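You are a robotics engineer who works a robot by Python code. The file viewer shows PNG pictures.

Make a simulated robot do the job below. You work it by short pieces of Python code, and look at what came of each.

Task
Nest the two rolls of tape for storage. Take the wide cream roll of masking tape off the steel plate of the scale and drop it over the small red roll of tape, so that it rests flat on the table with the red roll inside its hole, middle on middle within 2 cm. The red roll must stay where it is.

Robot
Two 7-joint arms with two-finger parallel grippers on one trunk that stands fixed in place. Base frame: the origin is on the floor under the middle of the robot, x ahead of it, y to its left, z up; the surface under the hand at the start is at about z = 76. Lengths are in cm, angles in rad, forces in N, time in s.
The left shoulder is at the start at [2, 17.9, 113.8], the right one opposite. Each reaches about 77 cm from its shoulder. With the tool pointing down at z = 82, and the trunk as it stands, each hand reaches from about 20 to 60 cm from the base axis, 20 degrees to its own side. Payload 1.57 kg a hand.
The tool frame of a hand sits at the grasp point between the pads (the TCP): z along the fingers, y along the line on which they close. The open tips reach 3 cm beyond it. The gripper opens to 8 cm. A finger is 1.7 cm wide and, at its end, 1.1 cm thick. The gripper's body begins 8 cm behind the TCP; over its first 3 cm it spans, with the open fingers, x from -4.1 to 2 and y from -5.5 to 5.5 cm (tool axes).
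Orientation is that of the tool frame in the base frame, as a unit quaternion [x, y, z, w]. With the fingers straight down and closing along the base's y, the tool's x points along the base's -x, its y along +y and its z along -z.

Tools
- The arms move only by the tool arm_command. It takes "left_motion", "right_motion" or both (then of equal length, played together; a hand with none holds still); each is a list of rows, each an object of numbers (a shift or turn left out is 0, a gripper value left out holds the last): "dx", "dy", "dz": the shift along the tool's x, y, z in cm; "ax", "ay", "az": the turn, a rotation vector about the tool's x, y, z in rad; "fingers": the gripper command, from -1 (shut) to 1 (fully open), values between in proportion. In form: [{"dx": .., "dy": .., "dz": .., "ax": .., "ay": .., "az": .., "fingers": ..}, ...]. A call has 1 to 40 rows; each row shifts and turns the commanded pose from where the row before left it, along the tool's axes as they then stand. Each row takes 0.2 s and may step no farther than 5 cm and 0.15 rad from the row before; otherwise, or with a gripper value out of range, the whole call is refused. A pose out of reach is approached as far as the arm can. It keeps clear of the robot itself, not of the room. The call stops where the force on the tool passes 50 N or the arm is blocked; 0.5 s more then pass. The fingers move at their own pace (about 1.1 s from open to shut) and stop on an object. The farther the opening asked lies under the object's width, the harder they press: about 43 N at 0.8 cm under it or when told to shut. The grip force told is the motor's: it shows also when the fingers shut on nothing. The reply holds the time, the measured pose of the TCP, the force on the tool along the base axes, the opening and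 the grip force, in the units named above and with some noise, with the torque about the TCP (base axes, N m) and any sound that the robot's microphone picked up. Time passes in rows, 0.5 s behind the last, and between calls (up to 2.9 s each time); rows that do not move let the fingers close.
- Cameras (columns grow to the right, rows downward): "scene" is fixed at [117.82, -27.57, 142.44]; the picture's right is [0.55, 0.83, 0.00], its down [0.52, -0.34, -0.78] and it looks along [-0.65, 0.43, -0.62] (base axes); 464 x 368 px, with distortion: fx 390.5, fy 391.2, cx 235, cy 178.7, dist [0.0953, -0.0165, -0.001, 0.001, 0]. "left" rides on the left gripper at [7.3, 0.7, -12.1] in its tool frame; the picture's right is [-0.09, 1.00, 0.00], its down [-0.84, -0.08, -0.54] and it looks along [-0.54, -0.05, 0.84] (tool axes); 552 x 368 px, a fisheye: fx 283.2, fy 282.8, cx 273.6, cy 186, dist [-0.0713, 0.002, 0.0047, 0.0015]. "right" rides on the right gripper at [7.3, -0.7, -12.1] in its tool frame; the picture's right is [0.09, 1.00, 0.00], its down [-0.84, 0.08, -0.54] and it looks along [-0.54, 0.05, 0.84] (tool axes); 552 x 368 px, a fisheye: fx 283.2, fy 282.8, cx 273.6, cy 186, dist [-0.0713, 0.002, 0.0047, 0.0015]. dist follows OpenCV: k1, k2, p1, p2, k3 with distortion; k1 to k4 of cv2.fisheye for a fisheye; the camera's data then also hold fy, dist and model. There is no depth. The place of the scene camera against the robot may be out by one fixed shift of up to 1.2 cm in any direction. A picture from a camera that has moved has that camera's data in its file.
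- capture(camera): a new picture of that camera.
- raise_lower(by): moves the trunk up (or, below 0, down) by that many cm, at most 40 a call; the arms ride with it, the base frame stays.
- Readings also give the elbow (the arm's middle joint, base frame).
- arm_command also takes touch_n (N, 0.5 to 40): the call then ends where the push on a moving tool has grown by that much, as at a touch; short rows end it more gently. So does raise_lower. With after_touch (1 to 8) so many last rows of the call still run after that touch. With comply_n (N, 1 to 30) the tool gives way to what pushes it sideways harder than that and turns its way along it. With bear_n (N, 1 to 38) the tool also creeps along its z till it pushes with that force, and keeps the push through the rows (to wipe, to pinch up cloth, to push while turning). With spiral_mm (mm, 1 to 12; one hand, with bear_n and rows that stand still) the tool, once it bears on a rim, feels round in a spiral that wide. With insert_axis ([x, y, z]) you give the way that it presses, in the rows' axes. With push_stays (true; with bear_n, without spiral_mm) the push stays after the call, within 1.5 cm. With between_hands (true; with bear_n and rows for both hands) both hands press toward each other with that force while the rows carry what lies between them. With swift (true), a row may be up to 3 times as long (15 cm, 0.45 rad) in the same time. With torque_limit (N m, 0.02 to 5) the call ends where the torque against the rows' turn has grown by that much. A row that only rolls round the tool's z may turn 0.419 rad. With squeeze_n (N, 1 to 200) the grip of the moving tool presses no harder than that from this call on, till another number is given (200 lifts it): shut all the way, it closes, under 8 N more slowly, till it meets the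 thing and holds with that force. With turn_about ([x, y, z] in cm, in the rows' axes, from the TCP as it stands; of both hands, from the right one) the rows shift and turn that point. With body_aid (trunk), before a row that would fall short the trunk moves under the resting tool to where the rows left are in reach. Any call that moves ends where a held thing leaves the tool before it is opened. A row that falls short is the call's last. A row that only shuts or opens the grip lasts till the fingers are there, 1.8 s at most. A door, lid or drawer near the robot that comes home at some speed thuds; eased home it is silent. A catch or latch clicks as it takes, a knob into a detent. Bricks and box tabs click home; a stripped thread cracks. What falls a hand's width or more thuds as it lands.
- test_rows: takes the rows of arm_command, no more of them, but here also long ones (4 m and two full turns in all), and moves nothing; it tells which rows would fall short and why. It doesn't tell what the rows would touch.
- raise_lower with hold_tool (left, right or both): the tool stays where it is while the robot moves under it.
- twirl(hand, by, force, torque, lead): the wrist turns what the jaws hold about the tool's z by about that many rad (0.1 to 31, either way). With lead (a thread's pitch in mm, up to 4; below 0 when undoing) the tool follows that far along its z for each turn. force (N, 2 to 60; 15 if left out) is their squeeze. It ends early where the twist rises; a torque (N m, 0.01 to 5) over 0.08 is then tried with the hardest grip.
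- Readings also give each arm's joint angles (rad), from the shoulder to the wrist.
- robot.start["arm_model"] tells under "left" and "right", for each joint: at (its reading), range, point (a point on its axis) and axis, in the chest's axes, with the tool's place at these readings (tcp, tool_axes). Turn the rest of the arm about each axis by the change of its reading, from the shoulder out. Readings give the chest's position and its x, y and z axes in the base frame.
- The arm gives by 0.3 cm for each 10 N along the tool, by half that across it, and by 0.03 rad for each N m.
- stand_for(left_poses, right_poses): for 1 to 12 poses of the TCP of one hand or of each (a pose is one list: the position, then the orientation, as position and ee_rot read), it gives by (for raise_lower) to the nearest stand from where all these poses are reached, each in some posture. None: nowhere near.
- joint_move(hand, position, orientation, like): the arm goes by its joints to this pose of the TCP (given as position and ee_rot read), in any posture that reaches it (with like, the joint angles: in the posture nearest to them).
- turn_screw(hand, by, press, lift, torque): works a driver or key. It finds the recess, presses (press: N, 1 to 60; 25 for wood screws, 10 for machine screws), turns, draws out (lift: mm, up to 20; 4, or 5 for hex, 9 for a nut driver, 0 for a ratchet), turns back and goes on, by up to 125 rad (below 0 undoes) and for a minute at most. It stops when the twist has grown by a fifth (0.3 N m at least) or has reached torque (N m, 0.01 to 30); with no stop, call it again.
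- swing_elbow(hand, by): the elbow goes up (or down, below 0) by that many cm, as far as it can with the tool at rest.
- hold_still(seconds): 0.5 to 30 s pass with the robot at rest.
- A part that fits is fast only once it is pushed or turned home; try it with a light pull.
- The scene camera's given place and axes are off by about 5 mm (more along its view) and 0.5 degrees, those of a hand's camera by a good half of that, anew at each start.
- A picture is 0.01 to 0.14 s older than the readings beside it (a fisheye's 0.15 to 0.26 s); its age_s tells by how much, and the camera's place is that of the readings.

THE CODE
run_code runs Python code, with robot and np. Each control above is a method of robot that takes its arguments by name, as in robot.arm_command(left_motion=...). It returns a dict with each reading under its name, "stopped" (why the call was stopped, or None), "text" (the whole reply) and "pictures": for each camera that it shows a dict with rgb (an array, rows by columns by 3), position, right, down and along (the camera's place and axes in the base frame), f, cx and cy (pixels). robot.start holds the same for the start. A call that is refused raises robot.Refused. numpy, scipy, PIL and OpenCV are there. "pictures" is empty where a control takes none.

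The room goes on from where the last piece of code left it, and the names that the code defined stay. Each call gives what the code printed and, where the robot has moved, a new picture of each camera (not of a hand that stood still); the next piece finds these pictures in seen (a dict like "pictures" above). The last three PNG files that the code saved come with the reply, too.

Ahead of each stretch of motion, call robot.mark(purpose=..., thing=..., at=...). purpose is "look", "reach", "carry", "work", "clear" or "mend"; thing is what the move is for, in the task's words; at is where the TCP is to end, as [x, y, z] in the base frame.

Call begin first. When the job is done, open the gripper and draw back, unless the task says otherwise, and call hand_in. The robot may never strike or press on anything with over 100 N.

Request:
begin()

```text
The code runs in /workdir/runs/start0.
t: 0.0
left_position: [36.79, 35.54, 109.0]
left_ee_rot: [-0.001, 1.0, 0.0, -0.001]
left_wrist_force: [0.4, 0.3, 0.3]
left_torque: [0.02, -0.01, 0.0]
left_grip_width: 8.0
left_grasp_force: 0.1
left_joint angles: [-0.382, 2.133, 0.499, 1.648, 2.089, -1.58, 0.326]
left_elbow: [10.71, 41.72, 128.16]
right_position: [46.15, -3.58, 100.96]
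right_ee_rot: [0.0, 1.0, 0.0, 0.0]
right_wrist_force: [0.0, -0.4, -0.3]
right_torque: [-0.01, 0.0, -0.02]
right_grip_width: 8.01
right_grasp_force: 0.0
right_joint angles: [1.649, 0.335, -1.407, 1.363, -1.536, 1.772, -2.101]
right_elbow: [30.5, -24.61, 116.54]
trunk travel left (down, up): [-19.1, 37.9]
chest position: [-0.01, -0.05, 113.8]
chest axes: [[1.0, 0.0004, 0.0], [-0.0004, 1.0, 0.0], [0.0, 0.0, 1.0]]
at 0 s; pictures: scene, right, left
```

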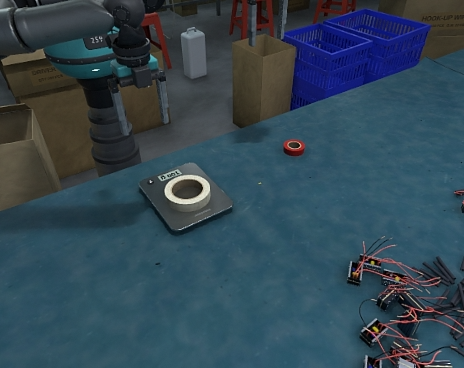

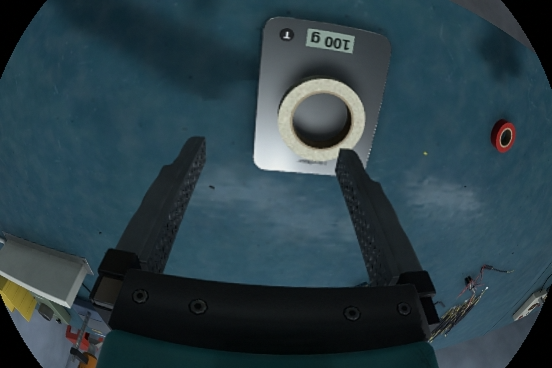

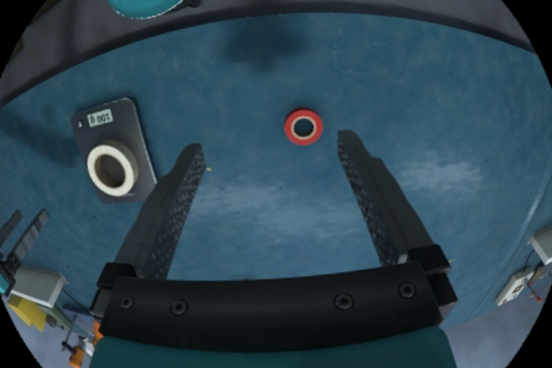

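```python
import cv2
from PIL import Image
S=robot.start
print(S.keys())
P=S['pictures']
for k,p in P.items():
    print(k,{a:b for a,b in p.items() if a!='rgb'})
def crop(p,box,name,s=6):
    im=Image.fromarray(np.asarray(p['rgb']).astype(np.uint8)).crop(box)
    im=im.resize((im.width*s,im.height*s),Image.BICUBIC); im.save(name)
crop(P['scene'],(130,120,320,245),'a.png',6)
crop(P['right'],(240,0,420,190),'b.png',6)
crop(P['left'],(60,80,340,220),'c.png',4)
print(S['arm_model'])
```

```text
dict_keys(['stopped', 'text', 't', 'left_position', 'left_ee_rot', 'left_wrist_force', 'left_torque', 'left_grip_width', 'left_grasp_force', 'left_joint angles', 'left_elbow', 'right_position', 'right_ee_rot', 'right_wrist_force', 'right_torque', 'right_grip_width', 'right_grasp_force', 'right_joint angles', 'right_elbow', 'trunk travel left (down, up)', 'chest position', 'chest axes', 'pictures', 'arm_model'])
scene {'position': array([117.82, -27.57, 142.44]), 'right': array([0.5512, 0.8344, 0.    ]), 'down': array([ 0.5205, -0.3438, -0.7816]), 'along': array([-0.6521,  0.4308, -0.6238]), 'f': 390.5, 'cx': 235.0, 'cy': 178.7, 'fy': 391.2, 'dist': array([ 0.0953, -0.0165, -0.001 ,  0.001 ,  0.    ]), 'model': 'radial', 'age_s': 0.08}
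right {'position': array([ 38.95,  -4.18, 112.98]), 'right': array([-0.0907,  0.9959,  0.0016]), 'down': array([0.8379, 0.0754, 0.5407]), 'along': array([ 0.5384,  0.0505, -0.8412]), 'f': 283.2, 'cx': 273.6, 'cy': 186.0, 'fy': 282.8, 'dist': array([-0.0713,  0.002 ,  0.0047,  0.0015]), 'model': 'fisheye', 'age_s': 0.197}
left {'position': array([ 29.42,  36.23, 121.02]), 'right': array([8.980e-02, 9.959e-01, 7.000e-04]), 'down': array([ 0.8375, -0.0758,  0.5411]), 'along': array([ 0.539 , -0.048 , -0.8409]), 'f': 283.2, 'cx': 273.6, 'cy': 186.0, 'fy': 282.8, 'dist': array([-0.0713,  0.002 ,  0.0047,  0.0015]), 'model': 'fisheye', 'age_s': 0.165}
{'left': {'at': [-0.38223, 2.13227, 0.49899, 1.64829, 2.08968, -1.5804, 0.3269], 'range': [[-1.15192, 2.96706], [-0.40143, 2.56563], [-2.56563, 2.56563], [0.03491, 2.51327], [-2.86234, 2.86234], [-2.00713, 2.00713], [-3.00197, 3.00197]], 'point': [[2.0, 11.32, 0.0], [2.0, 17.92, 0.0], [3.74, 25.32, 4.32], [10.52, 41.85, 14.52], [19.44, 41.43, 16.01], [36.76, 35.59, 16.19], [36.76, 35.59, 10.69]], 'axis': [[0.0, -1.0, 0.0], [0.9278, 0.0, -0.3731], [-0.1986, -0.8465, -0.494], [0.1667, 0.4675, -0.8681], [-0.9475, 0.3196, -0.0098], [-0.3196, -0.9476, -0.0004], [-0.0004, -0.0003, 1.0]], 'slides': [False, False, False, False, False, False, False], 'tcp': [36.77, 35.6, -4.81], 'tool_axes': [[-1.0, -0.0016, -0.0004], [-0.0016, 1.0, 0.0003], [0.0004, 0.0003, -1.0]]}, 'right': {'at': [1.64899, 0.33458, -1.40639, 1.3638, -1.53641, 1.77168, -2.10155], 'range': [[-1.15192, 2.96706], [-0.40143, 2.56563], [-2.56563, 2.56563], [0.03491, 2.51327], [-2.86234, 2.86234], [-2.00713, 2.00713], [-3.00197, 3.00197]], 'point': [[2.0, -11.32, 0.0], [2.0, -17.92, 0.0], [10.23, -20.79, 0.65], [30.3, -24.84, 2.68], [37.0, -19.03, 4.5], [46.09, -3.6, 8.15], [46.09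, -3.6, 2.65]], 'axis': [[0.0, -1.0, 0.0], [0.0782, 0.0, -0.9969], [0.9417, -0.3283, 0.0738], [-0.1307, -0.1547, 0.9793], [0.497, 0.8445, 0.1997], [-0.8618, 0.5072, 0.0001], [0.0, 0.0002, -1.0]], 'slides': [False, False, False, False, False, False, False], 'tcp': [46.09, -3.59, -12.85], 'tool_axes': [[-1.0, 0.0011, 0.0], [0.0011, 1.0, 0.0002], [0.0, 0.0002, -1.0]]}}
at 0 s; pictures: a.png, b.png, c.png
```

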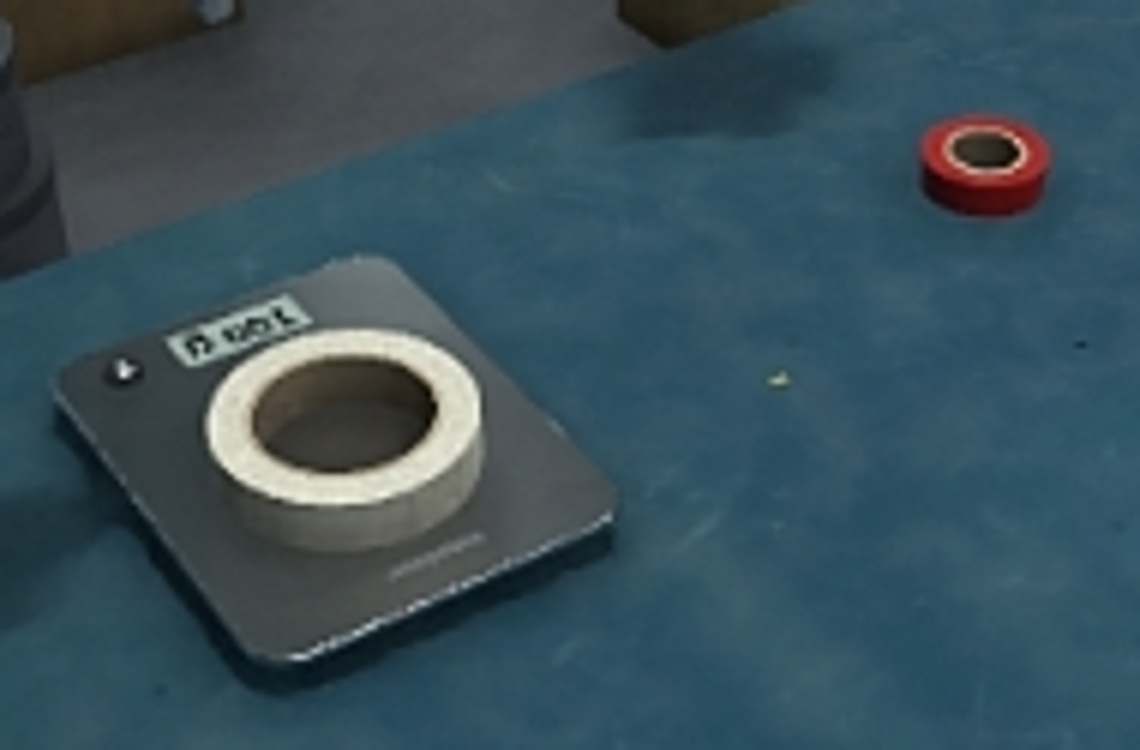

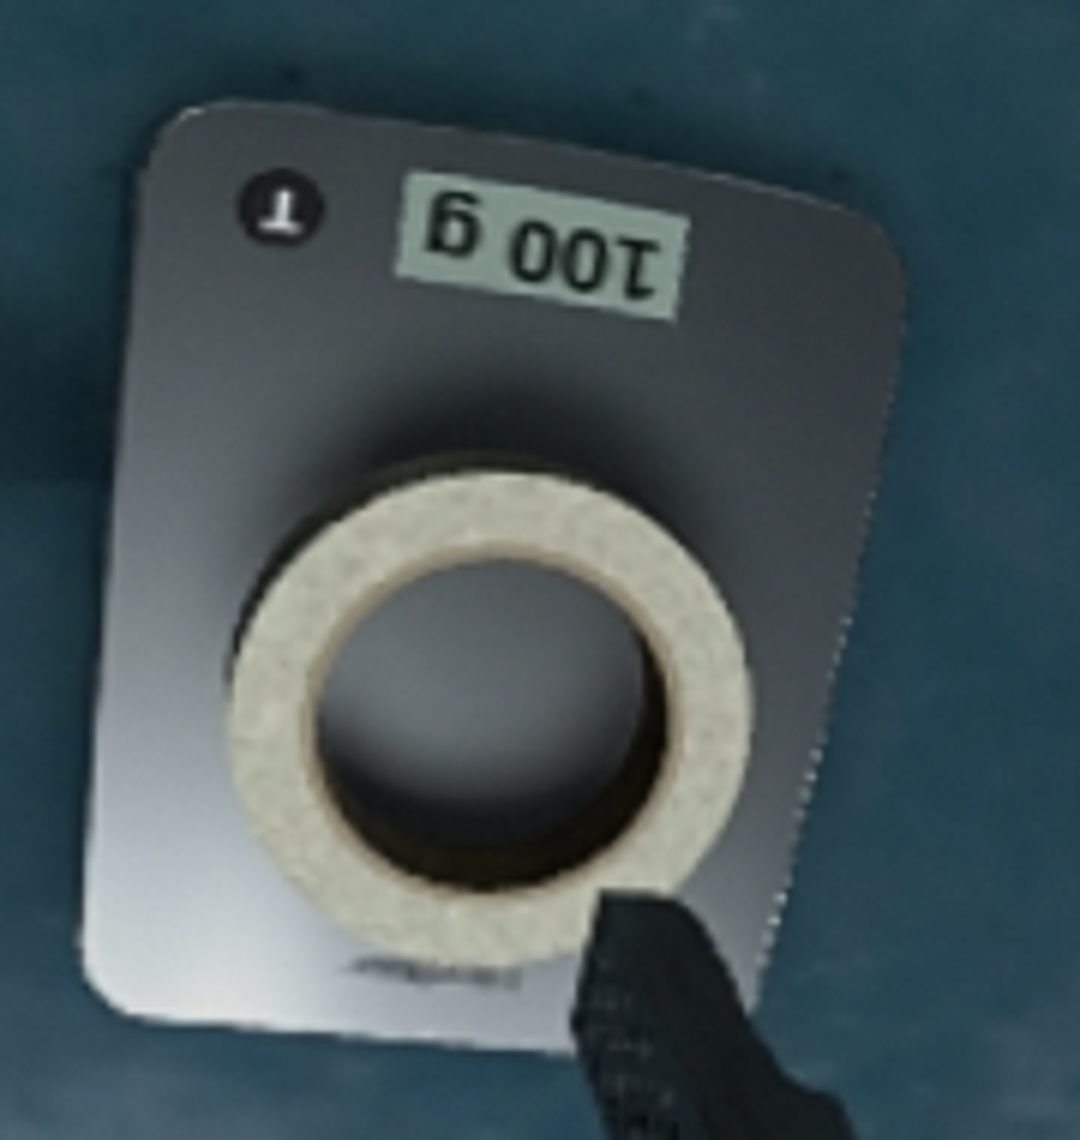

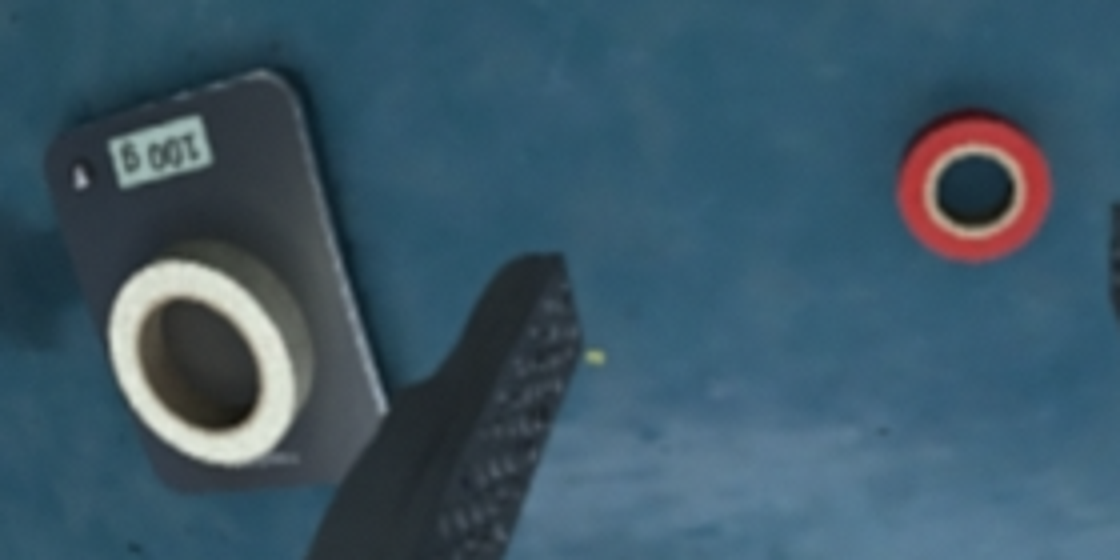

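```python
from scipy.optimize import least_squares
from scipy.spatial.transform import Rotation as R
def KK(p): return np.array([[p['f'],0,p['cx']],[0,p['fy'],p['cy']],[0,0,1.]])
def RR(p): return np.array([p['right'],p['down'],p['along']])
def ray(p,uv):
    uv=np.array(uv,float).reshape(-1,1,2)
    if p['model']=='fisheye': n=cv2.fisheye.undistortPoints(uv,KK(p),np.array(p['dist']))
    else: n=cv2.undistortPoints(uv,KK(p),np.array(p['dist']))
    n=n.reshape(-1,2); d=np.c_[n,np.ones(len(n))]@RR(p)
    return d/np.linalg.norm(d,axis=1)[:,None]
def proj(p,X):
    X=(np.array(X,float).reshape(-1,3)-p['position'])@RR(p).T
    z=np.zeros(3)
    if p['model']=='fisheye': u,_=cv2.fisheye.projectPoints(X.reshape(-1,1,3),z,z,KK(p),np.array(p['dist']))
    else: u,_=cv2.projectPoints(X.reshape(-1,1,3),z,z,KK(p),np.array(p['dist']))
    return u.reshape(-1,2)
def onz(p,uv,z):
    d=ray(p,uv); t=(z-p['position'][2])/d[:,2]
    return p['position']+d*t[:,None]
def tri(obs):
    A=np.zeros((3,3));b=np.zeros(3)
    for p,uv in obs:
        d=ray(p,uv)[0];M=np.eye(3)-np.outer(d,d);A+=M;b+=M@p['position']
    X=np.linalg.solve(A,b)
    return X,[np.round(proj(p,X)[0]-uv,1) for p,uv in obs]
def c2(x,y,box,s): return np.array([box[0]+(x+.5)/s-.5,box[1]+(y+.5)/s-.5])
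sc=lambda x,y:c2(x,y,(130,120),6)
rc=lambda x,y:c2(x,y,(240,0),6)
lc=lambda x,y:c2(x,y,(60,80),4)
print('cream',tri([(P['scene'],sc(344,415)),(P['right'],rc(490,718)),(P['left'],lc(201,362))]))
print('T',tri([(P['scene'],sc(124,370)),(P['right'],rc(281,209)),(P['left'],lc(80,175))]))
print('speck',tri([(P['scene'],sc(779,379)),(P['right'],(425.5,153.5)),(P['left'],lc(595,357))]))
print('red',tri([(P['scene'],sc(985,150)),(P['right'],(506,135)),(P['left'],lc(974,191))]))
for n,pts in {'disp':[(sc(166,341),rc(407,170),lc(107,142)),(sc(291,294),rc(691,214),lc(201,115)),(sc(314,321),rc(676,322),lc(214,164)),(sc(187,368),rc(395,274),lc(121,189))]}.items():
    for a,b,c in pts: print(n,tri([(P['scene'],a),(P['right'],b),(P['left'],c)]))
crop(P['right'],(410,105,530,175),'a.png',9)
crop(P['left'],(274,97,334,157),'b.png',14)
crop(P['scene'],(274,130,314,165),'c.png',20)
```

```text
cream (array([49.46494726,  2.97077465, 80.18238715]), [array([-1.3,  0.4]), array([ 2. , -1.2]), array([0.7, 1.4])])
T (array([39.29552479, -2.46065168, 78.27726834]), [array([-1. , -0.1]), array([ 0.8, -2.3]), array([1.2, 1.7])])
speck (array([53.69778639, 22.18691231, 76.29147806]), [array([-1.3,  0.5]), array([ 0.9, -1.2]), array([1.4, 2. ])])
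red (array([46.4466991 , 39.88324144, 77.81621079]), [array([-1.5,  0.8]), array([0.7, 0.2]), array([1.9, 1.3])])
disp (array([ 3.81278663e+01, -3.98757074e-02,  7.80951378e+01]), [array([-1.2, -0.2]), array([ 0.7, -2.2]), array([1.6, 1.8])])
disp (array([38.08503428,  6.07642656, 78.00722101]), [array([-1.3,  0.2]), array([ 1.5, -1.4]), array([1.3, 1.6])])
disp (array([40.54558373,  6.0449269 , 78.04084204]), [array([-1.1,  0.2]), array([ 1.4, -1.6]), array([1. , 1.6])])
disp (array([ 4.05228993e+01, -5.04618099e-02,  7.81484552e+01]), [array([-0.9, -0.1]), array([ 0.6, -1.6]), array([1.1, 1.3])])
at 0 s; pictures: a.png, b.png, c.png
```

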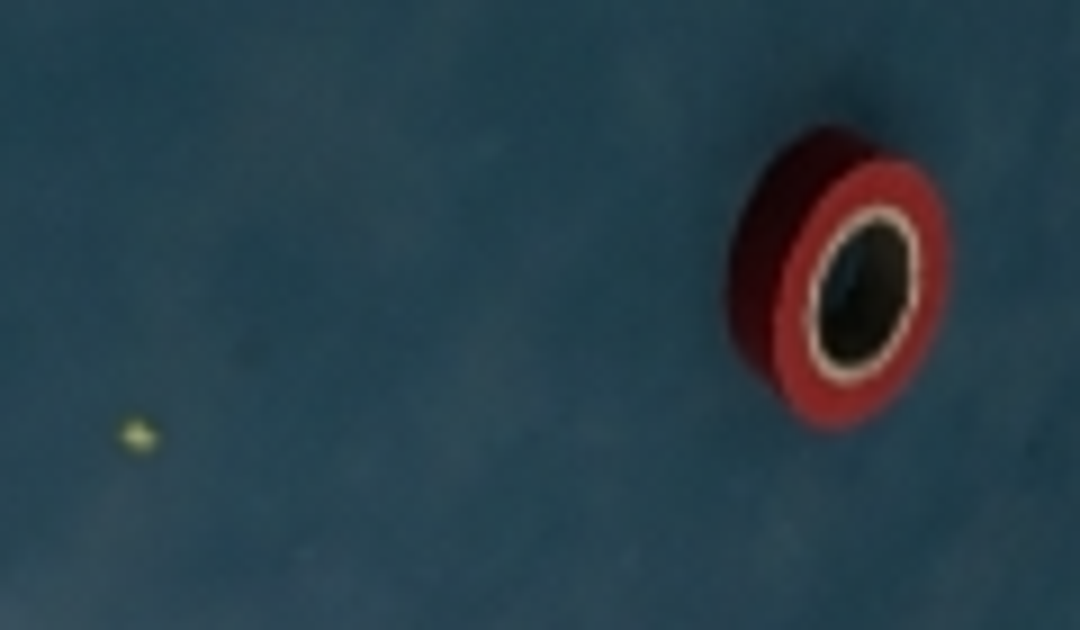

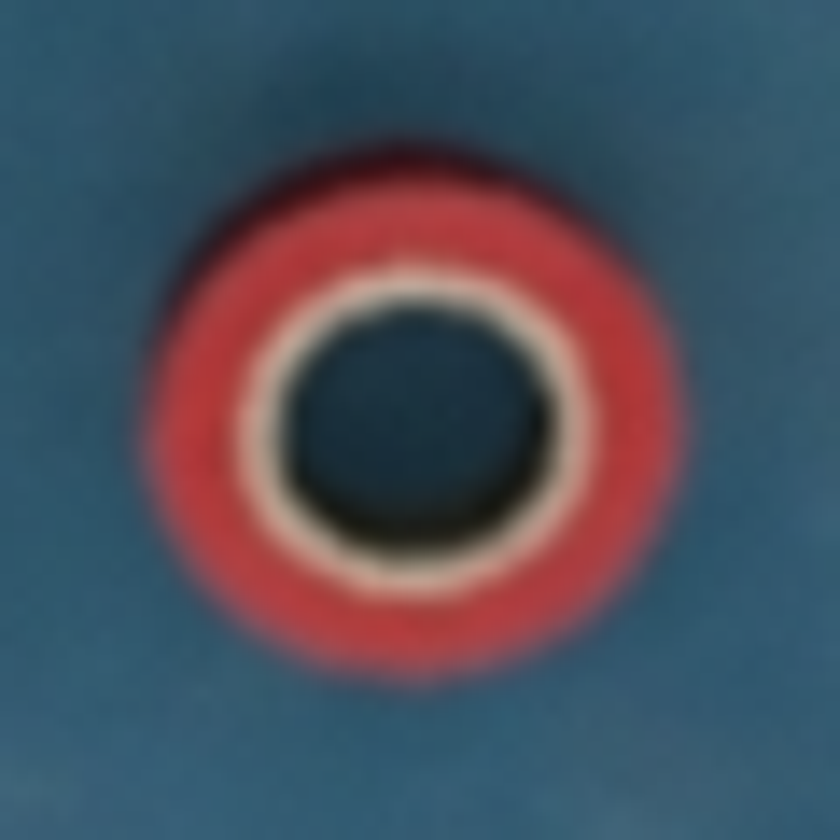

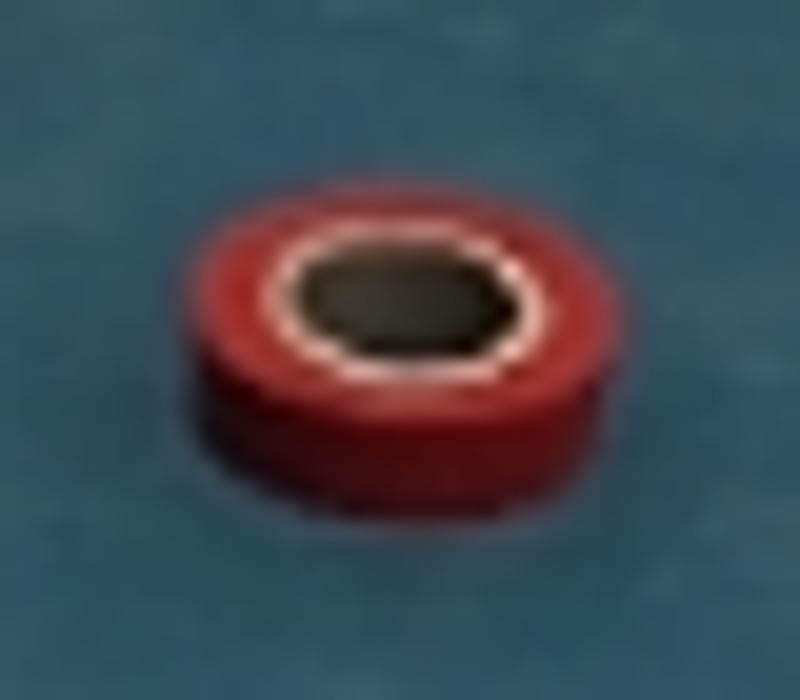

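```python
def circ(X):
    A=np.c_[2*X[:,0],2*X[:,1],np.ones(len(X))];b=(X[:,:2]**2).sum(1)
    s=np.linalg.lstsq(A,b,rcond=None)[0];r=np.sqrt(s[2]+s[0]**2+s[1]**2)
    return np.round([s[0],s[1],r],2),np.round(np.std(np.hypot(X[:,0]-s[0],X[:,1]-s[1])),3)
for z in (80.2,80.6):
  print(z)
  print('R out',circ(onz(P['right'],[rc(*a) for a in [(228,720),(495,471),(753,715),(480,965),(300,545),(680,545),(295,885)]],z)))
  print('R in',circ(onz(P['right'],[rc(*a) for a in [(316,725),(495,560),(668,720),(490,893),(367,606),(616,605),(365,840),(617,842)]],z)))
  print('S out',circ(onz(P['scene'],[sc(*a) for a in [(205,425),(345,327),(483,405),(345,504),(245,358),(440,348),(250,485),(445,471)]],z)))
  print('S in',circ(onz(P['scene'],[sc(*a) for a in [(253,420),(345,356),(437,405),(345,471)]],z)))
lb=lambda x,y:c2(x,y,(274,97),14)
ra=lambda x,y:c2(x,y,(410,105),9)
s2=lambda x,y:c2(x,y,(274,130),20)
print('red L',circ(onz(P['left'],[lb(*a) for a in [(142,440),(415,175),(692,425),(415,685)]],77.9)))
print('red S',circ(onz(P['scene'],[s2(*a) for a in [(185,295),(400,180),(625,320),(410,423)]],77.9)))
print('red R',circ(onz(P['right'],[ra(*a) for a in [(773,340),(890,158),(952,260),(835,433)]],77.9)))
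print('red',tri([(P['scene'],s2(405,302)),(P['right'],ra(864,294)),(P['left'],lb(417,431))]))
print('red LR',tri([(P['right'],ra(864,294)),(P['left'],lb(417,431))]))
print('cream LR',tri([(P['right'],rc(490,718)),(P['left'],lc(201,362))]))
def hgt(p,top,bot,z):
    T=onz(p,[top],z)[0];zs=np.arange(0,5,.02)
    e=[np.linalg.norm(proj(p,T-[0,0,h])[0]-bot) for h in zs];return zs[np.argmin(e)]
print('cream h',hgt(P['scene'],sc(345,504),sc(349,553),80.3),'red h',hgt(P['scene'],s2(415,423),s2(410,527),77.9))
```

```text
80.2
R out (array([49.85,  2.92,  5.55]), np.float64(0.048))
R in (array([49.91,  2.9 ,  3.73]), np.float64(0.045))
S out (array([49.33,  3.42,  5.68]), np.float64(0.054))
S in (array([49.37,  3.45,  3.74]), np.float64(0.036))
80.6
R out (array([49.71,  2.83,  5.48]), np.float64(0.047))
R in (array([49.78,  2.82,  3.68]), np.float64(0.044))
S out (array([49.77,  3.22,  5.64]), np.float64(0.053))
S in (array([49.81,  3.25,  3.71]), np.float64(0.036))
red L (array([46.22, 39.63,  3.23]), np.float64(0.001))
red S (array([46.4 , 40.47,  3.23]), np.float64(0.008))
red R (array([46.95, 39.73,  3.17]), np.float64(0.017))
red (array([46.62244001, 39.8517431 , 77.87421058]), [array([-1.2,  0.9]), array([ 1. , -1.1]), array([1.6, 2.5])])
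red LR (array([46.60144455, 39.68213543, 77.67598082]), [array([-0. , -1.8]), array([0.4, 2. ])])
cream LR (array([49.49133069,  2.74412296, 79.98188032]), [array([-0.1, -1.8]), array([0.3, 1.1])])
cream h 2.62 red h 1.82
at 0 s; pictures: none, as the robot has not moved
```

```python
def ease(n):
    t=np.arange(1,n+1)/n; return (1-np.cos(np.pi*t))/2
def rows_path(p0,q0,pts,fing=None,q1=None):
    R0=R.from_quat(q0);rows=[];p=np.array(p0,float);Rc=R0;n=len(pts)
    rv=(R0.inv()*R.from_quat(q1)).as_rotvec() if q1 is not None else np.zeros(3)
    e=ease(n)
    for i,x in enumerate(pts):
        Rn=R0*R.from_rotvec(rv*e[i])
        d=Rc.inv().apply(np.array(x)-p);a=(Rc.inv()*Rn).as_rotvec()
        r=dict(dx=float(d[0]),dy=float(d[1]),dz=float(d[2]),ax=float(a[0]),ay=float(a[1]),az=float(a[2]))
        if fing is not None: r['fingers']=float(fing if np.isscalar(fing) else fing[i])
        rows.append(r);p=np.array(x,float);Rc=Rn
    return rows
def line(p0,p1,n): return [np.array(p0)+(np.array(p1)-np.array(p0))*s for s in ease(n)]
def bez(ctrl,n):
    out=[]
    for s in ease(n):
        c=np.array(ctrl,float)
        while len(c)>1: c=c[:-1]*(1-s)+c[1:]*s
        out.append(c[0])
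    return out
Q=[0,1,0,0]
L=rows_path(S['left_position'],Q,[[49.7,7.55,88],[49.7,7.55,82.3],[49.7,7.55,88],[46.5,44.35,86],[46.5,44.35,80.8]])
Rr=rows_path(S['right_position'],Q,[[43,-19,101]]*5)
print(robot.test_rows(left_motion=L,right_motion=Rr)['text'])
print(robot.stand_for(left_poses=[[49.7,7.55,82.3]+Q,[46.5,44.35,80.8]+Q,[47.5,45.35,80.3]+Q])['text'])
```

```text
left hand would fall short: row 1, 2, 3, 4, 5 (row 1: joint 1, 2 at its end (1 is at the shoulder); short by 10.5 cm and 0.0 rad; another posture of the arm reaches the last pose; with body_aid the robot looks for a place from which the rows are in reach)
by: -10.0
at 0 s; pictures: scene
```

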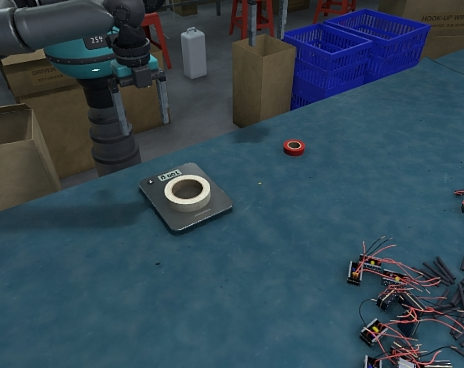

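```python
AM=S['arm_model']
def fk(h,q,chest=(0,-0.05,113.8),allp=False):
    m=AM[h];Rm=np.eye(3);t=np.zeros(3);pts=[]
    for i in range(7):
        a=np.array(m['axis'][i]);a=a/np.linalg.norm(a);p=np.array(m['point'][i])
        pts.append(Rm@p+t+chest)
        Ri=R.from_rotvec(a*(q[i]-m['at'][i])).as_matrix()
        t=t+Rm@(p-Ri@p);Rm=Rm@Ri
    X=Rm@np.array(m['tcp'])+t+chest;O=Rm@np.array(m['tool_axes']).T
    return (X,O,np.array(pts)) if allp else (X,O)
def ik(h,X,Qq,q0,dz=0,w=0.02):
    rg=np.array(AM[h]['range']);Rt=R.from_quat(Qq)
    def f(q):
        x,O=fk(h,q,(0,-0.05,113.8+dz))
        return np.r_[x-X,30*(Rt.inv()*R.from_matrix(O)).as_rotvec(),w*(q-q0)]
    s=least_squares(f,np.clip(q0,rg[:,0]+.06,rg[:,1]-.06),bounds=(rg[:,0]+.05,rg[:,1]-.05))
    return s.x,np.linalg.norm(s.fun[:6])
q0=np.array(S['left_joint angles'])
for dz in (0,-5,-10,-15,-19):
    print('dz',dz)
    for X in ([49.7,7.55,88],[49.7,7.55,82.3],[49.7,-1.75,82.3],[46.5,44.35,80.8],[46.5,35.05,80.8]):
        q,e=ik('left',np.array(X),Q,q0,dz)
        print(X,np.round(q,2),round(e,2),np.round(fk('left',q,(0,0,113.8+dz),True)[2][3],1))
```

```text
dz 0
[49.7, 7.55, 88] [-1.1   2.52  0.85  1.76  1.88 -0.95  0.92] 9.67 [ 25.   33.3 123.4]
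[49.7, 7.55, 82.3] [-1.1   2.52  0.73  1.81  1.84 -0.79  0.95] 12.05 [ 25.   33.5 123.1]
[49.7, -1.75, 82.3] [-1.1   2.52  0.82  1.91  1.77 -0.78  1.1 ] 17.58 [ 25.   33.3 123.3]
[46.5, 44.35, 80.8] [-1.1   2.48  0.    1.23  2.72 -0.71 -0.3 ] 3.85 [ 23.7  35.9 121.6]
[46.5, 35.05, 80.8] [-1.1   2.52  0.19  1.39  2.44 -0.69  0.07] 2.56 [ 24.6  34.6 122.1]
dz -5
[49.7, 7.55, 88] [-1.1   2.52  0.98  1.7   1.91 -1.09  0.91] 8.16 [ 25.   33.1 118.7]
[49.7, 7.55, 82.3] [-1.1   2.52  0.84  1.76  1.87 -0.93  0.93] 9.93 [ 25.   33.3 118.3]
[49.7, -1.75, 82.3] [-1.1   2.52  0.93  1.88  1.82 -0.89  1.08] 15.63 [ 25.   33.1 118.5]
[46.5, 44.35, 80.8] [-1.1   2.51  0.    1.09  2.8  -0.88 -0.36] 1.22 [ 24.3  35.  116.9]
[46.5, 35.05, 80.8] [-1.1   2.48  0.33  1.29  2.36 -0.9   0.09] 0.0 [ 24.2  35.2 117. ]
dz -10
[49.7, 7.55, 88] [-1.1   2.52  1.1   1.65  1.92 -1.24  0.9 ] 7.22 [ 25.   32.9 114. ]
[49.7, 7.55, 82.3] [-1.1   2.52  0.96  1.71  1.9  -1.07  0.91] 8.34 [ 25.   33.1 113.6]
[49.7, -1.75, 82.3] [-1.1   2.52  1.03  1.84  1.86 -1.01  1.07] 14.17 [ 25.   33.  113.8]
[46.5, 44.35, 80.8] [-1.1   2.33  0.42  1.    2.33 -1.15 -0.16] 0.0 [ 21.8  38.2 110.9]
[46.5, 35.05, 80.8] [-1.06  2.33  0.58  1.32  2.11 -1.12  0.21] 0.0 [ 21.7  37.9 112.2]
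dz -15
[49.7, 7.55, 88] [-1.1   2.52  1.23  1.59  1.93 -1.39  0.89] 6.86 [ 24.9  32.8 109.3]
[49.7, 7.55, 82.3] [-1.1   2.52  1.08  1.66  1.92 -1.22  0.9 ] 7.31 [ 25.   33.  108.9]
[49.7, -1.75, 82.3] [-1.1   2.52  1.15  1.79  1.89 -1.13  1.06] 13.21 [ 24.9  32.9 109.1]
[46.5, 44.35, 80.8] [-1.04  2.28  0.59  1.    2.17 -1.32 -0.11] 0.0 [ 20.5  39.1 106.9]
[46.5, 35.05, 80.8] [-0.95  2.33  0.59  1.32  2.13 -1.23  0.2 ] 0.0 [ 20.7  37.9 109.2]
dz -19
[49.7, 7.55, 88] [-1.1   2.52  1.34  1.55  1.93 -1.5   0.89] 6.99 [ 24.8  32.7 105.6]
[49.7, 7.55, 82.3] [-1.1   2.52  1.19  1.61  1.93 -1.34  0.89] 6.91 [ 24.9  32.9 105.2]
[49.7, -1.75, 82.3] [-1.1   2.52  1.24  1.75  1.91 -1.23  1.05] 12.81 [ 24.9  32.8 105.3]
[46.5, 44.35, 80.8] [-0.97  2.29  0.59  0.96  2.18 -1.41 -0.13] 0.0 [ 20.2  38.7 104.4]
[46.5, 35.05, 80.8] [-0.88  2.35  0.6   1.29  2.16 -1.33  0.18] 0.0 [ 20.   37.6 106.7]
at 0 s; pictures: none, as the robot has not moved
```

```python
pre=np.array([49.7,7.55,89])
for seed in ([1.6,.3,-1.4,1.3,1.6,-1.7,1.0],[1.2,.3,-1.0,1.2,1.6,-1.7,1.0],[1.0,.2,-.6,1.0,2.2,-1.7,.6],[1.4,.3,-1.6,1.0,1.6,-1.5,1.0],[1.2,.3,-1.2,1.0,-1.6,1.7,-2]):
    q,e=ik('left',pre,Q,np.array(seed))
    print(np.round(q,2),round(e,2),'elbow',np.round(fk('left',q,allp=True)[2][3],1))
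    print('  path',[np.round(fk('left',q0+(q-q0)*s)[0]).astype(int).tolist() for s in np.linspace(0,1,9)])
    print('  tilt',[round(float(np.degrees(np.arccos(-fk('left',q0+(q-q0)*s)[1][2,2])))) for s in np.linspace(0,1,9)])
    for X in ([49.7,7.55,82.3],[49.7,-1.75,82.3],[46.5,44.35,80.8],[46.5,35.05,80.8]):
        q2,e=ik('left',np.array(X),Q,q);print('   ',X,np.round(q2,2),round(e,2))
```

```text
[ 1.46  0.38 -1.51  1.23  1.46 -1.55  0.86] 0.0 elbow [ 29.9  26.  110.8]
  path [[37, 36, 109], [34, 43, 106], [33, 45, 100], [34, 43, 93], [37, 37, 87], [40, 29, 84], [44, 21, 84], [47, 13, 86], [50, 8, 89]]
code6:6: RuntimeWarning: invalid value encountered in arccos
  print('  tilt',[round(float(np.degrees(np.arccos(-fk('left',q0+(q-q0)*s)[1][2,2])))) for s in np.linspace(0,1,9)])
Traceback (most recent call last):
  File "code6", line 6, in <module>
    print('  tilt',[round(float(np.degrees(np.arccos(-fk('left',q0+(q-q0)*s)[1][2,2])))) for s in np.linspace(0,1,9)])
                    ~~~~~^^^^^^^^^^^^^^^^^^^^^^^^^^^^^^^^^^^^^^^^^^^^^^^^^^^^^^^^^^^^^^^
ValueError: cannot convert float NaN to integer
at 0 s; pictures: none, as the robot has not moved
```

```python
pre=np.array([49.7,7.55,92])
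for seed in ([1.6,.3,-1.4,1.3,1.6,-1.7,1.0],[1.2,.3,-1.0,1.2,1.6,-1.7,1.0],[1.0,.2,-.6,1.0,2.2,-1.7,.6],[1.9,.3,-2.1,1.2,1.6,-1.0,1.0]):
    q,e=ik('left',pre,Q,np.array(seed))
    print(np.round(q,2),round(e,2),'elbow',np.round(fk('left',q,allp=True)[2][3],1))
    print('  path',[np.round(fk('left',q0+(q-q0)*s)[0]).astype(int).tolist() for s in np.linspace(0,1,9)])
    print('  tilt',[round(float(np.degrees(np.arccos(np.clip(-fk('left',q0+(q-q0)*s)[1][2,2],-1,1))))) for s in np.linspace(0,1,9)])
    for X in ([49.7,7.55,82.3],[49.7,-1.75,82.3],[46.5,44.35,86],[46.5,44.35,80.8],[47.2,45,80.3],[46.5,35.05,80.8]):
        q2,e=ik('left',np.array(X),Q,q);print('   ',X,np.round(q2,2),round(e,2))
print(robot.test_rows(right_motion=rows_path(S['right_position'],Q,line(S['right_position'],[42,-20,101],8)))['text'])
```

```text
[ 1.51  0.38 -1.49  1.25  1.49 -1.61  0.86] 0.0 elbow [ 30.   26.1 112.2]
  path [[37, 36, 109], [34, 43, 106], [33, 45, 100], [34, 43, 94], [37, 37, 89], [41, 29, 86], [44, 20, 86], [47, 13, 88], [50, 8, 92]]
  tilt [0, 7, 15, 23, 28, 30, 26, 16, 0]
    [49.7, 7.55, 82.3] [ 1.35  0.35 -1.55  1.16  1.4  -1.43  0.82] 0.0
    [49.7, -1.75, 82.3] [ 1.35  0.06 -1.56  0.93  1.4  -1.43  0.88] 0.0
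    [46.5, 44.35, 86] [ 1.37  0.99 -1.48  0.97  1.53 -1.45 -0.03] 0.0
    [46.5, 44.35, 80.8] [ 1.27  0.94 -1.48  0.87  1.54 -1.33 -0.07] 0.0
    [47.2, 45, 80.3] [ 1.26  0.88 -1.47  0.75  1.54 -1.33 -0.14] 0.0
    [46.5, 35.05, 80.8] [ 1.29  0.94 -1.53  1.22  1.48 -1.33  0.29] 0.0
[ 1.36  0.35 -1.22  1.25  1.29 -1.76  0.83] 0.0 elbow [ 29.8  25.4 108.7]
  path [[37, 36, 109], [34, 43, 106], [33, 46, 101], [33, 44, 94], [36, 39, 89], [40, 32, 86], [44, 23, 86], [47, 15, 88], [50, 8, 92]]
  tilt [0, 6, 12, 19, 24, 26, 23, 15, 0]
    [49.7, 7.55, 82.3] [ 1.2   0.33 -1.29  1.16  1.19 -1.57  0.79] 0.0
    [49.7, -1.75, 82.3] [ 1.24  0.05 -1.32  0.93  1.17 -1.55  0.84] 0.0
    [46.5, 44.35, 86] [ 1.22  0.97 -1.17  0.97  1.35 -1.54 -0.04] 0.0
    [46.5, 44.35, 80.8] [ 1.13  0.92 -1.18  0.87  1.35 -1.43 -0.08] 0.0
    [47.2, 45, 80.3] [ 1.14  0.87 -1.18  0.75  1.34 -1.41 -0.15] 0.0
    [46.5, 35.05, 80.8] [ 1.1   0.92 -1.22  1.22  1.32 -1.45  0.27] 0.0
[ 1.33  0.34 -1.18  1.25  1.25 -1.78  0.82] 0.0 elbow [ 29.8  25.2 108.2]
  path [[37, 36, 109], [34, 43, 106], [33, 46, 101], [33, 45, 94], [36, 40, 89], [40, 32, 86], [44, 23, 86], [47, 15, 88], [50, 8, 92]]
  tilt [0, 6, 12, 18, 24, 26, 23, 14, 0]
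    [49.7, 7.55, 82.3] [ 1.18  0.32 -1.25  1.16  1.16 -1.59  0.78] 0.0
    [49.7, -1.75, 82.3] [ 1.22  0.04 -1.28  0.93  1.13 -1.57  0.83] 0.0
    [46.5, 44.35, 86] [ 1.19  0.97 -1.12  0.97  1.32 -1.56 -0.05] 0.0
    [46.5, 44.35, 80.8] [ 1.11  0.91 -1.13  0.87  1.32 -1.44 -0.09] 0.0
    [47.2, 45, 80.3] [ 1.13  0.86 -1.13  0.75  1.31 -1.43 -0.15] 0.0
    [46.5, 35.05, 80.8] [ 1.07  0.91 -1.16  1.22  1.29 -1.47  0.26] 0.0
[ 1.81  0.33 -2.02  1.24  1.91 -1.3   0.82] 0.0 elbow [ 29.9  24.8 119.2]
  path [[37, 36, 109], [34, 42, 105], [33, 43, 99], [35, 39, 92], [38, 31, 88], [42, 22, 87], [44, 13, 87], [46, 9, 89], [50, 8, 92]]
  tilt [0, 10, 22, 32, 39, 40, 34, 20, 0]
    [49.7, 7.55, 82.3] [ 1.62  0.28 -2.08  1.16  1.83 -1.14  0.81] 0.0
    [49.7, -1.75, 82.3] [ 1.57  0.01 -2.05  0.93  1.87 -1.19  0.86] 0.0
    [46.5, 44.35, 86] [ 1.68  0.96 -2.09  0.97  1.88 -1.26 -0.05] 0.0
    [46.5, 44.35, 80.8] [ 1.53  0.9  -2.07  0.87  1.91 -1.16 -0.1 ] 0.0
    [47.2, 45, 80.3] [ 1.49  0.86 -2.04  0.75  1.94 -1.17 -0.17] 0.0
    [46.5, 35.05, 80.8] [ 1.63  0.88 -2.15  1.22  1.81 -1.09  0.27] 0.0
every row is in reach
at 0 s; pictures: scene
```

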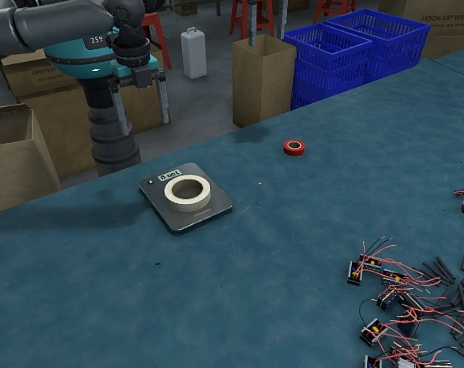

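```python
robot.mark(purpose="clear",thing="right hand, out of the way of the cream roll of masking tape",at=[42,-20,101])
r=robot.arm_command(right_motion=rows_path(S['right_position'],Q,line(S['right_position'],[42,-20,101],8)))
print(r['text']); PR1=r['pictures']
pre=np.array([49.7,7.55,93])
qq,e=ik('left',pre,Q,np.array([1.4,.35,-1.3,1.25,1.35,-1.7,.85]))
robot.mark(purpose="reach",thing="cream roll of masking tape",at=pre.tolist())
try:
    r=robot.joint_move(hand='left',position=pre.tolist(),orientation=Q,like=qq.tolist())
    print(r['text'])
except robot.Refused as ex: print('refused',ex)
```

```text
t: 2.0
left_position: [36.79, 35.54, 109.0]
left_ee_rot: [-0.001, 1.0, 0.0, -0.001]
left_wrist_force: [0.0, -0.2, 0.0]
left_torque: [0.01, 0.04, 0.01]
left_grip_width: 8.0
left_grasp_force: 0.1
left_joint angles: [-0.382, 2.131, 0.499, 1.649, 2.089, -1.581, 0.326]
left_elbow: [10.71, 41.72, 128.16]
right_position: [41.96, -19.85, 101.04]
right_ee_rot: [0.0, 1.0, 0.001, 0.0]
right_wrist_force: [0.2, 0.0, 0.3]
right_torque: [0.02, 0.0, -0.01]
right_grip_width: 8.01
right_grasp_force: 0.1
right_joint angles: [1.614, 0.859, -1.351, 1.723, -1.503, 1.815, -2.267]
right_elbow: [22.94, -38.49, 115.47]
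right joints allow a turn about the tool's z of: [5.236, -0.698]
trunk travel left (down, up): [-19.1, 37.9]
chest position: [-0.01, -0.06, 113.8]
chest axes: [[1.0, 0.0, 0.0], [0.0, 1.0, 0.0001], [0.0, -0.0001, 1.0]]
t: 5.9
left_position: [49.64, 7.56, 93.08]
left_ee_rot: [-0.002, 1.0, 0.0, -0.001]
left_wrist_force: [0.6, -0.8, 0.0]
left_torque: [0.02, -0.03, 0.01]
left_grip_width: 8.0
left_grasp_force: 0.1
left_joint angles: [1.414, 0.361, -1.29, 1.246, 1.358, -1.737, 0.852]
left_elbow: [30.28, 25.61, 110.13]
right_position: [41.99, -19.86, 101.01]
right_ee_rot: [0.0, 1.0, 0.0, 0.0]
right_wrist_force: [0.4, -0.1, -1.1]
right_torque: [0.01, 0.0, -0.01]
right_grip_width: 8.01
right_grasp_force: 0.0
right_joint angles: [1.607, 0.857, -1.344, 1.721, -1.508, 1.819, -2.265]
right_elbow: [23.22, -38.13, 115.28]
trunk travel left (down, up): [-19.1, 37.9]
chest position: [-0.05, -0.01, 113.93]
chest axes: [[1.0, 0.0, 0.0], [0.0, 1.0, 0.0002], [0.0, -0.0002, 1.0]]
at 6 s; pictures: scene, right, left
```

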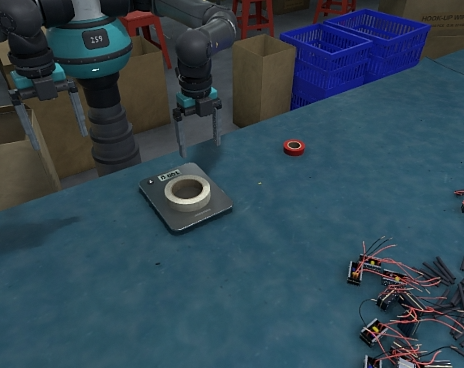

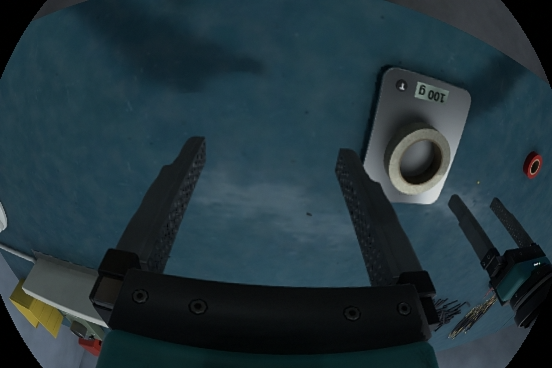

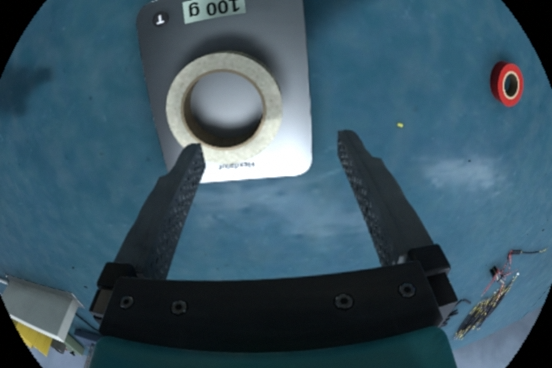

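```python
P1=dict(seen); r1=r
crop(P1['left'],(140,0,420,190),'a.png',5)
crop(P1['right'],(350,55,552,260),'b.png',6)
crop(P1['scene'],(130,100,280,240),'c.png',8)
for k in P1: print(k,P1[k]['position'],P1[k]['age_s'])
def tips(r,h,w=None):
    Rm=R.from_quat(r[h+'_ee_rot']);w=w or r[h+'_grip_width']
    return np.array(r[h+'_position'])+Rm.apply([[.85,-w/2,3],[.85,w/2,3],[-.85,-w/2,3],[-.85,w/2,3]])
print((proj(P1['left'],tips(r1,'left'))-[140,0]+.5)*5)
print((proj(P1['right'],tips(r1,'left'))-[350,55]+.5)*6)
print((proj(P1['scene'],tips(r1,'left'))-[130,100]+.5)*8)
print(proj(P1['right'],tips(r1,'right')))
```

```text
scene [117.82 -27.57 142.44] 0.084
right [ 34.62 -20.77 113.14] 0.201
left [ 42.49   8.2  105.14] 0.169
[[ 329.13675798  721.66421079]
 [1005.53308548  665.55866055]
 [ 356.00589674  844.98819515]
 [1003.51798965  793.77923549]]
[[665.31910454 847.9556548 ]
 [878.99345748 866.22805603]
 [634.52989418 914.61171916]
 [849.85948795 925.14498108]]
[[429.2171791  437.19671323]
 [664.93207343 352.87410243]
 [457.03412743 465.69896734]
 [694.39637702 379.30484518]]
[[210.89029248 135.17325731]
 [344.89107796 146.55577639]
 [211.13880326 160.53107244]
 [339.41483627 170.80881912]]
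at 6 s; pictures: a.png, b.png, c.png
```

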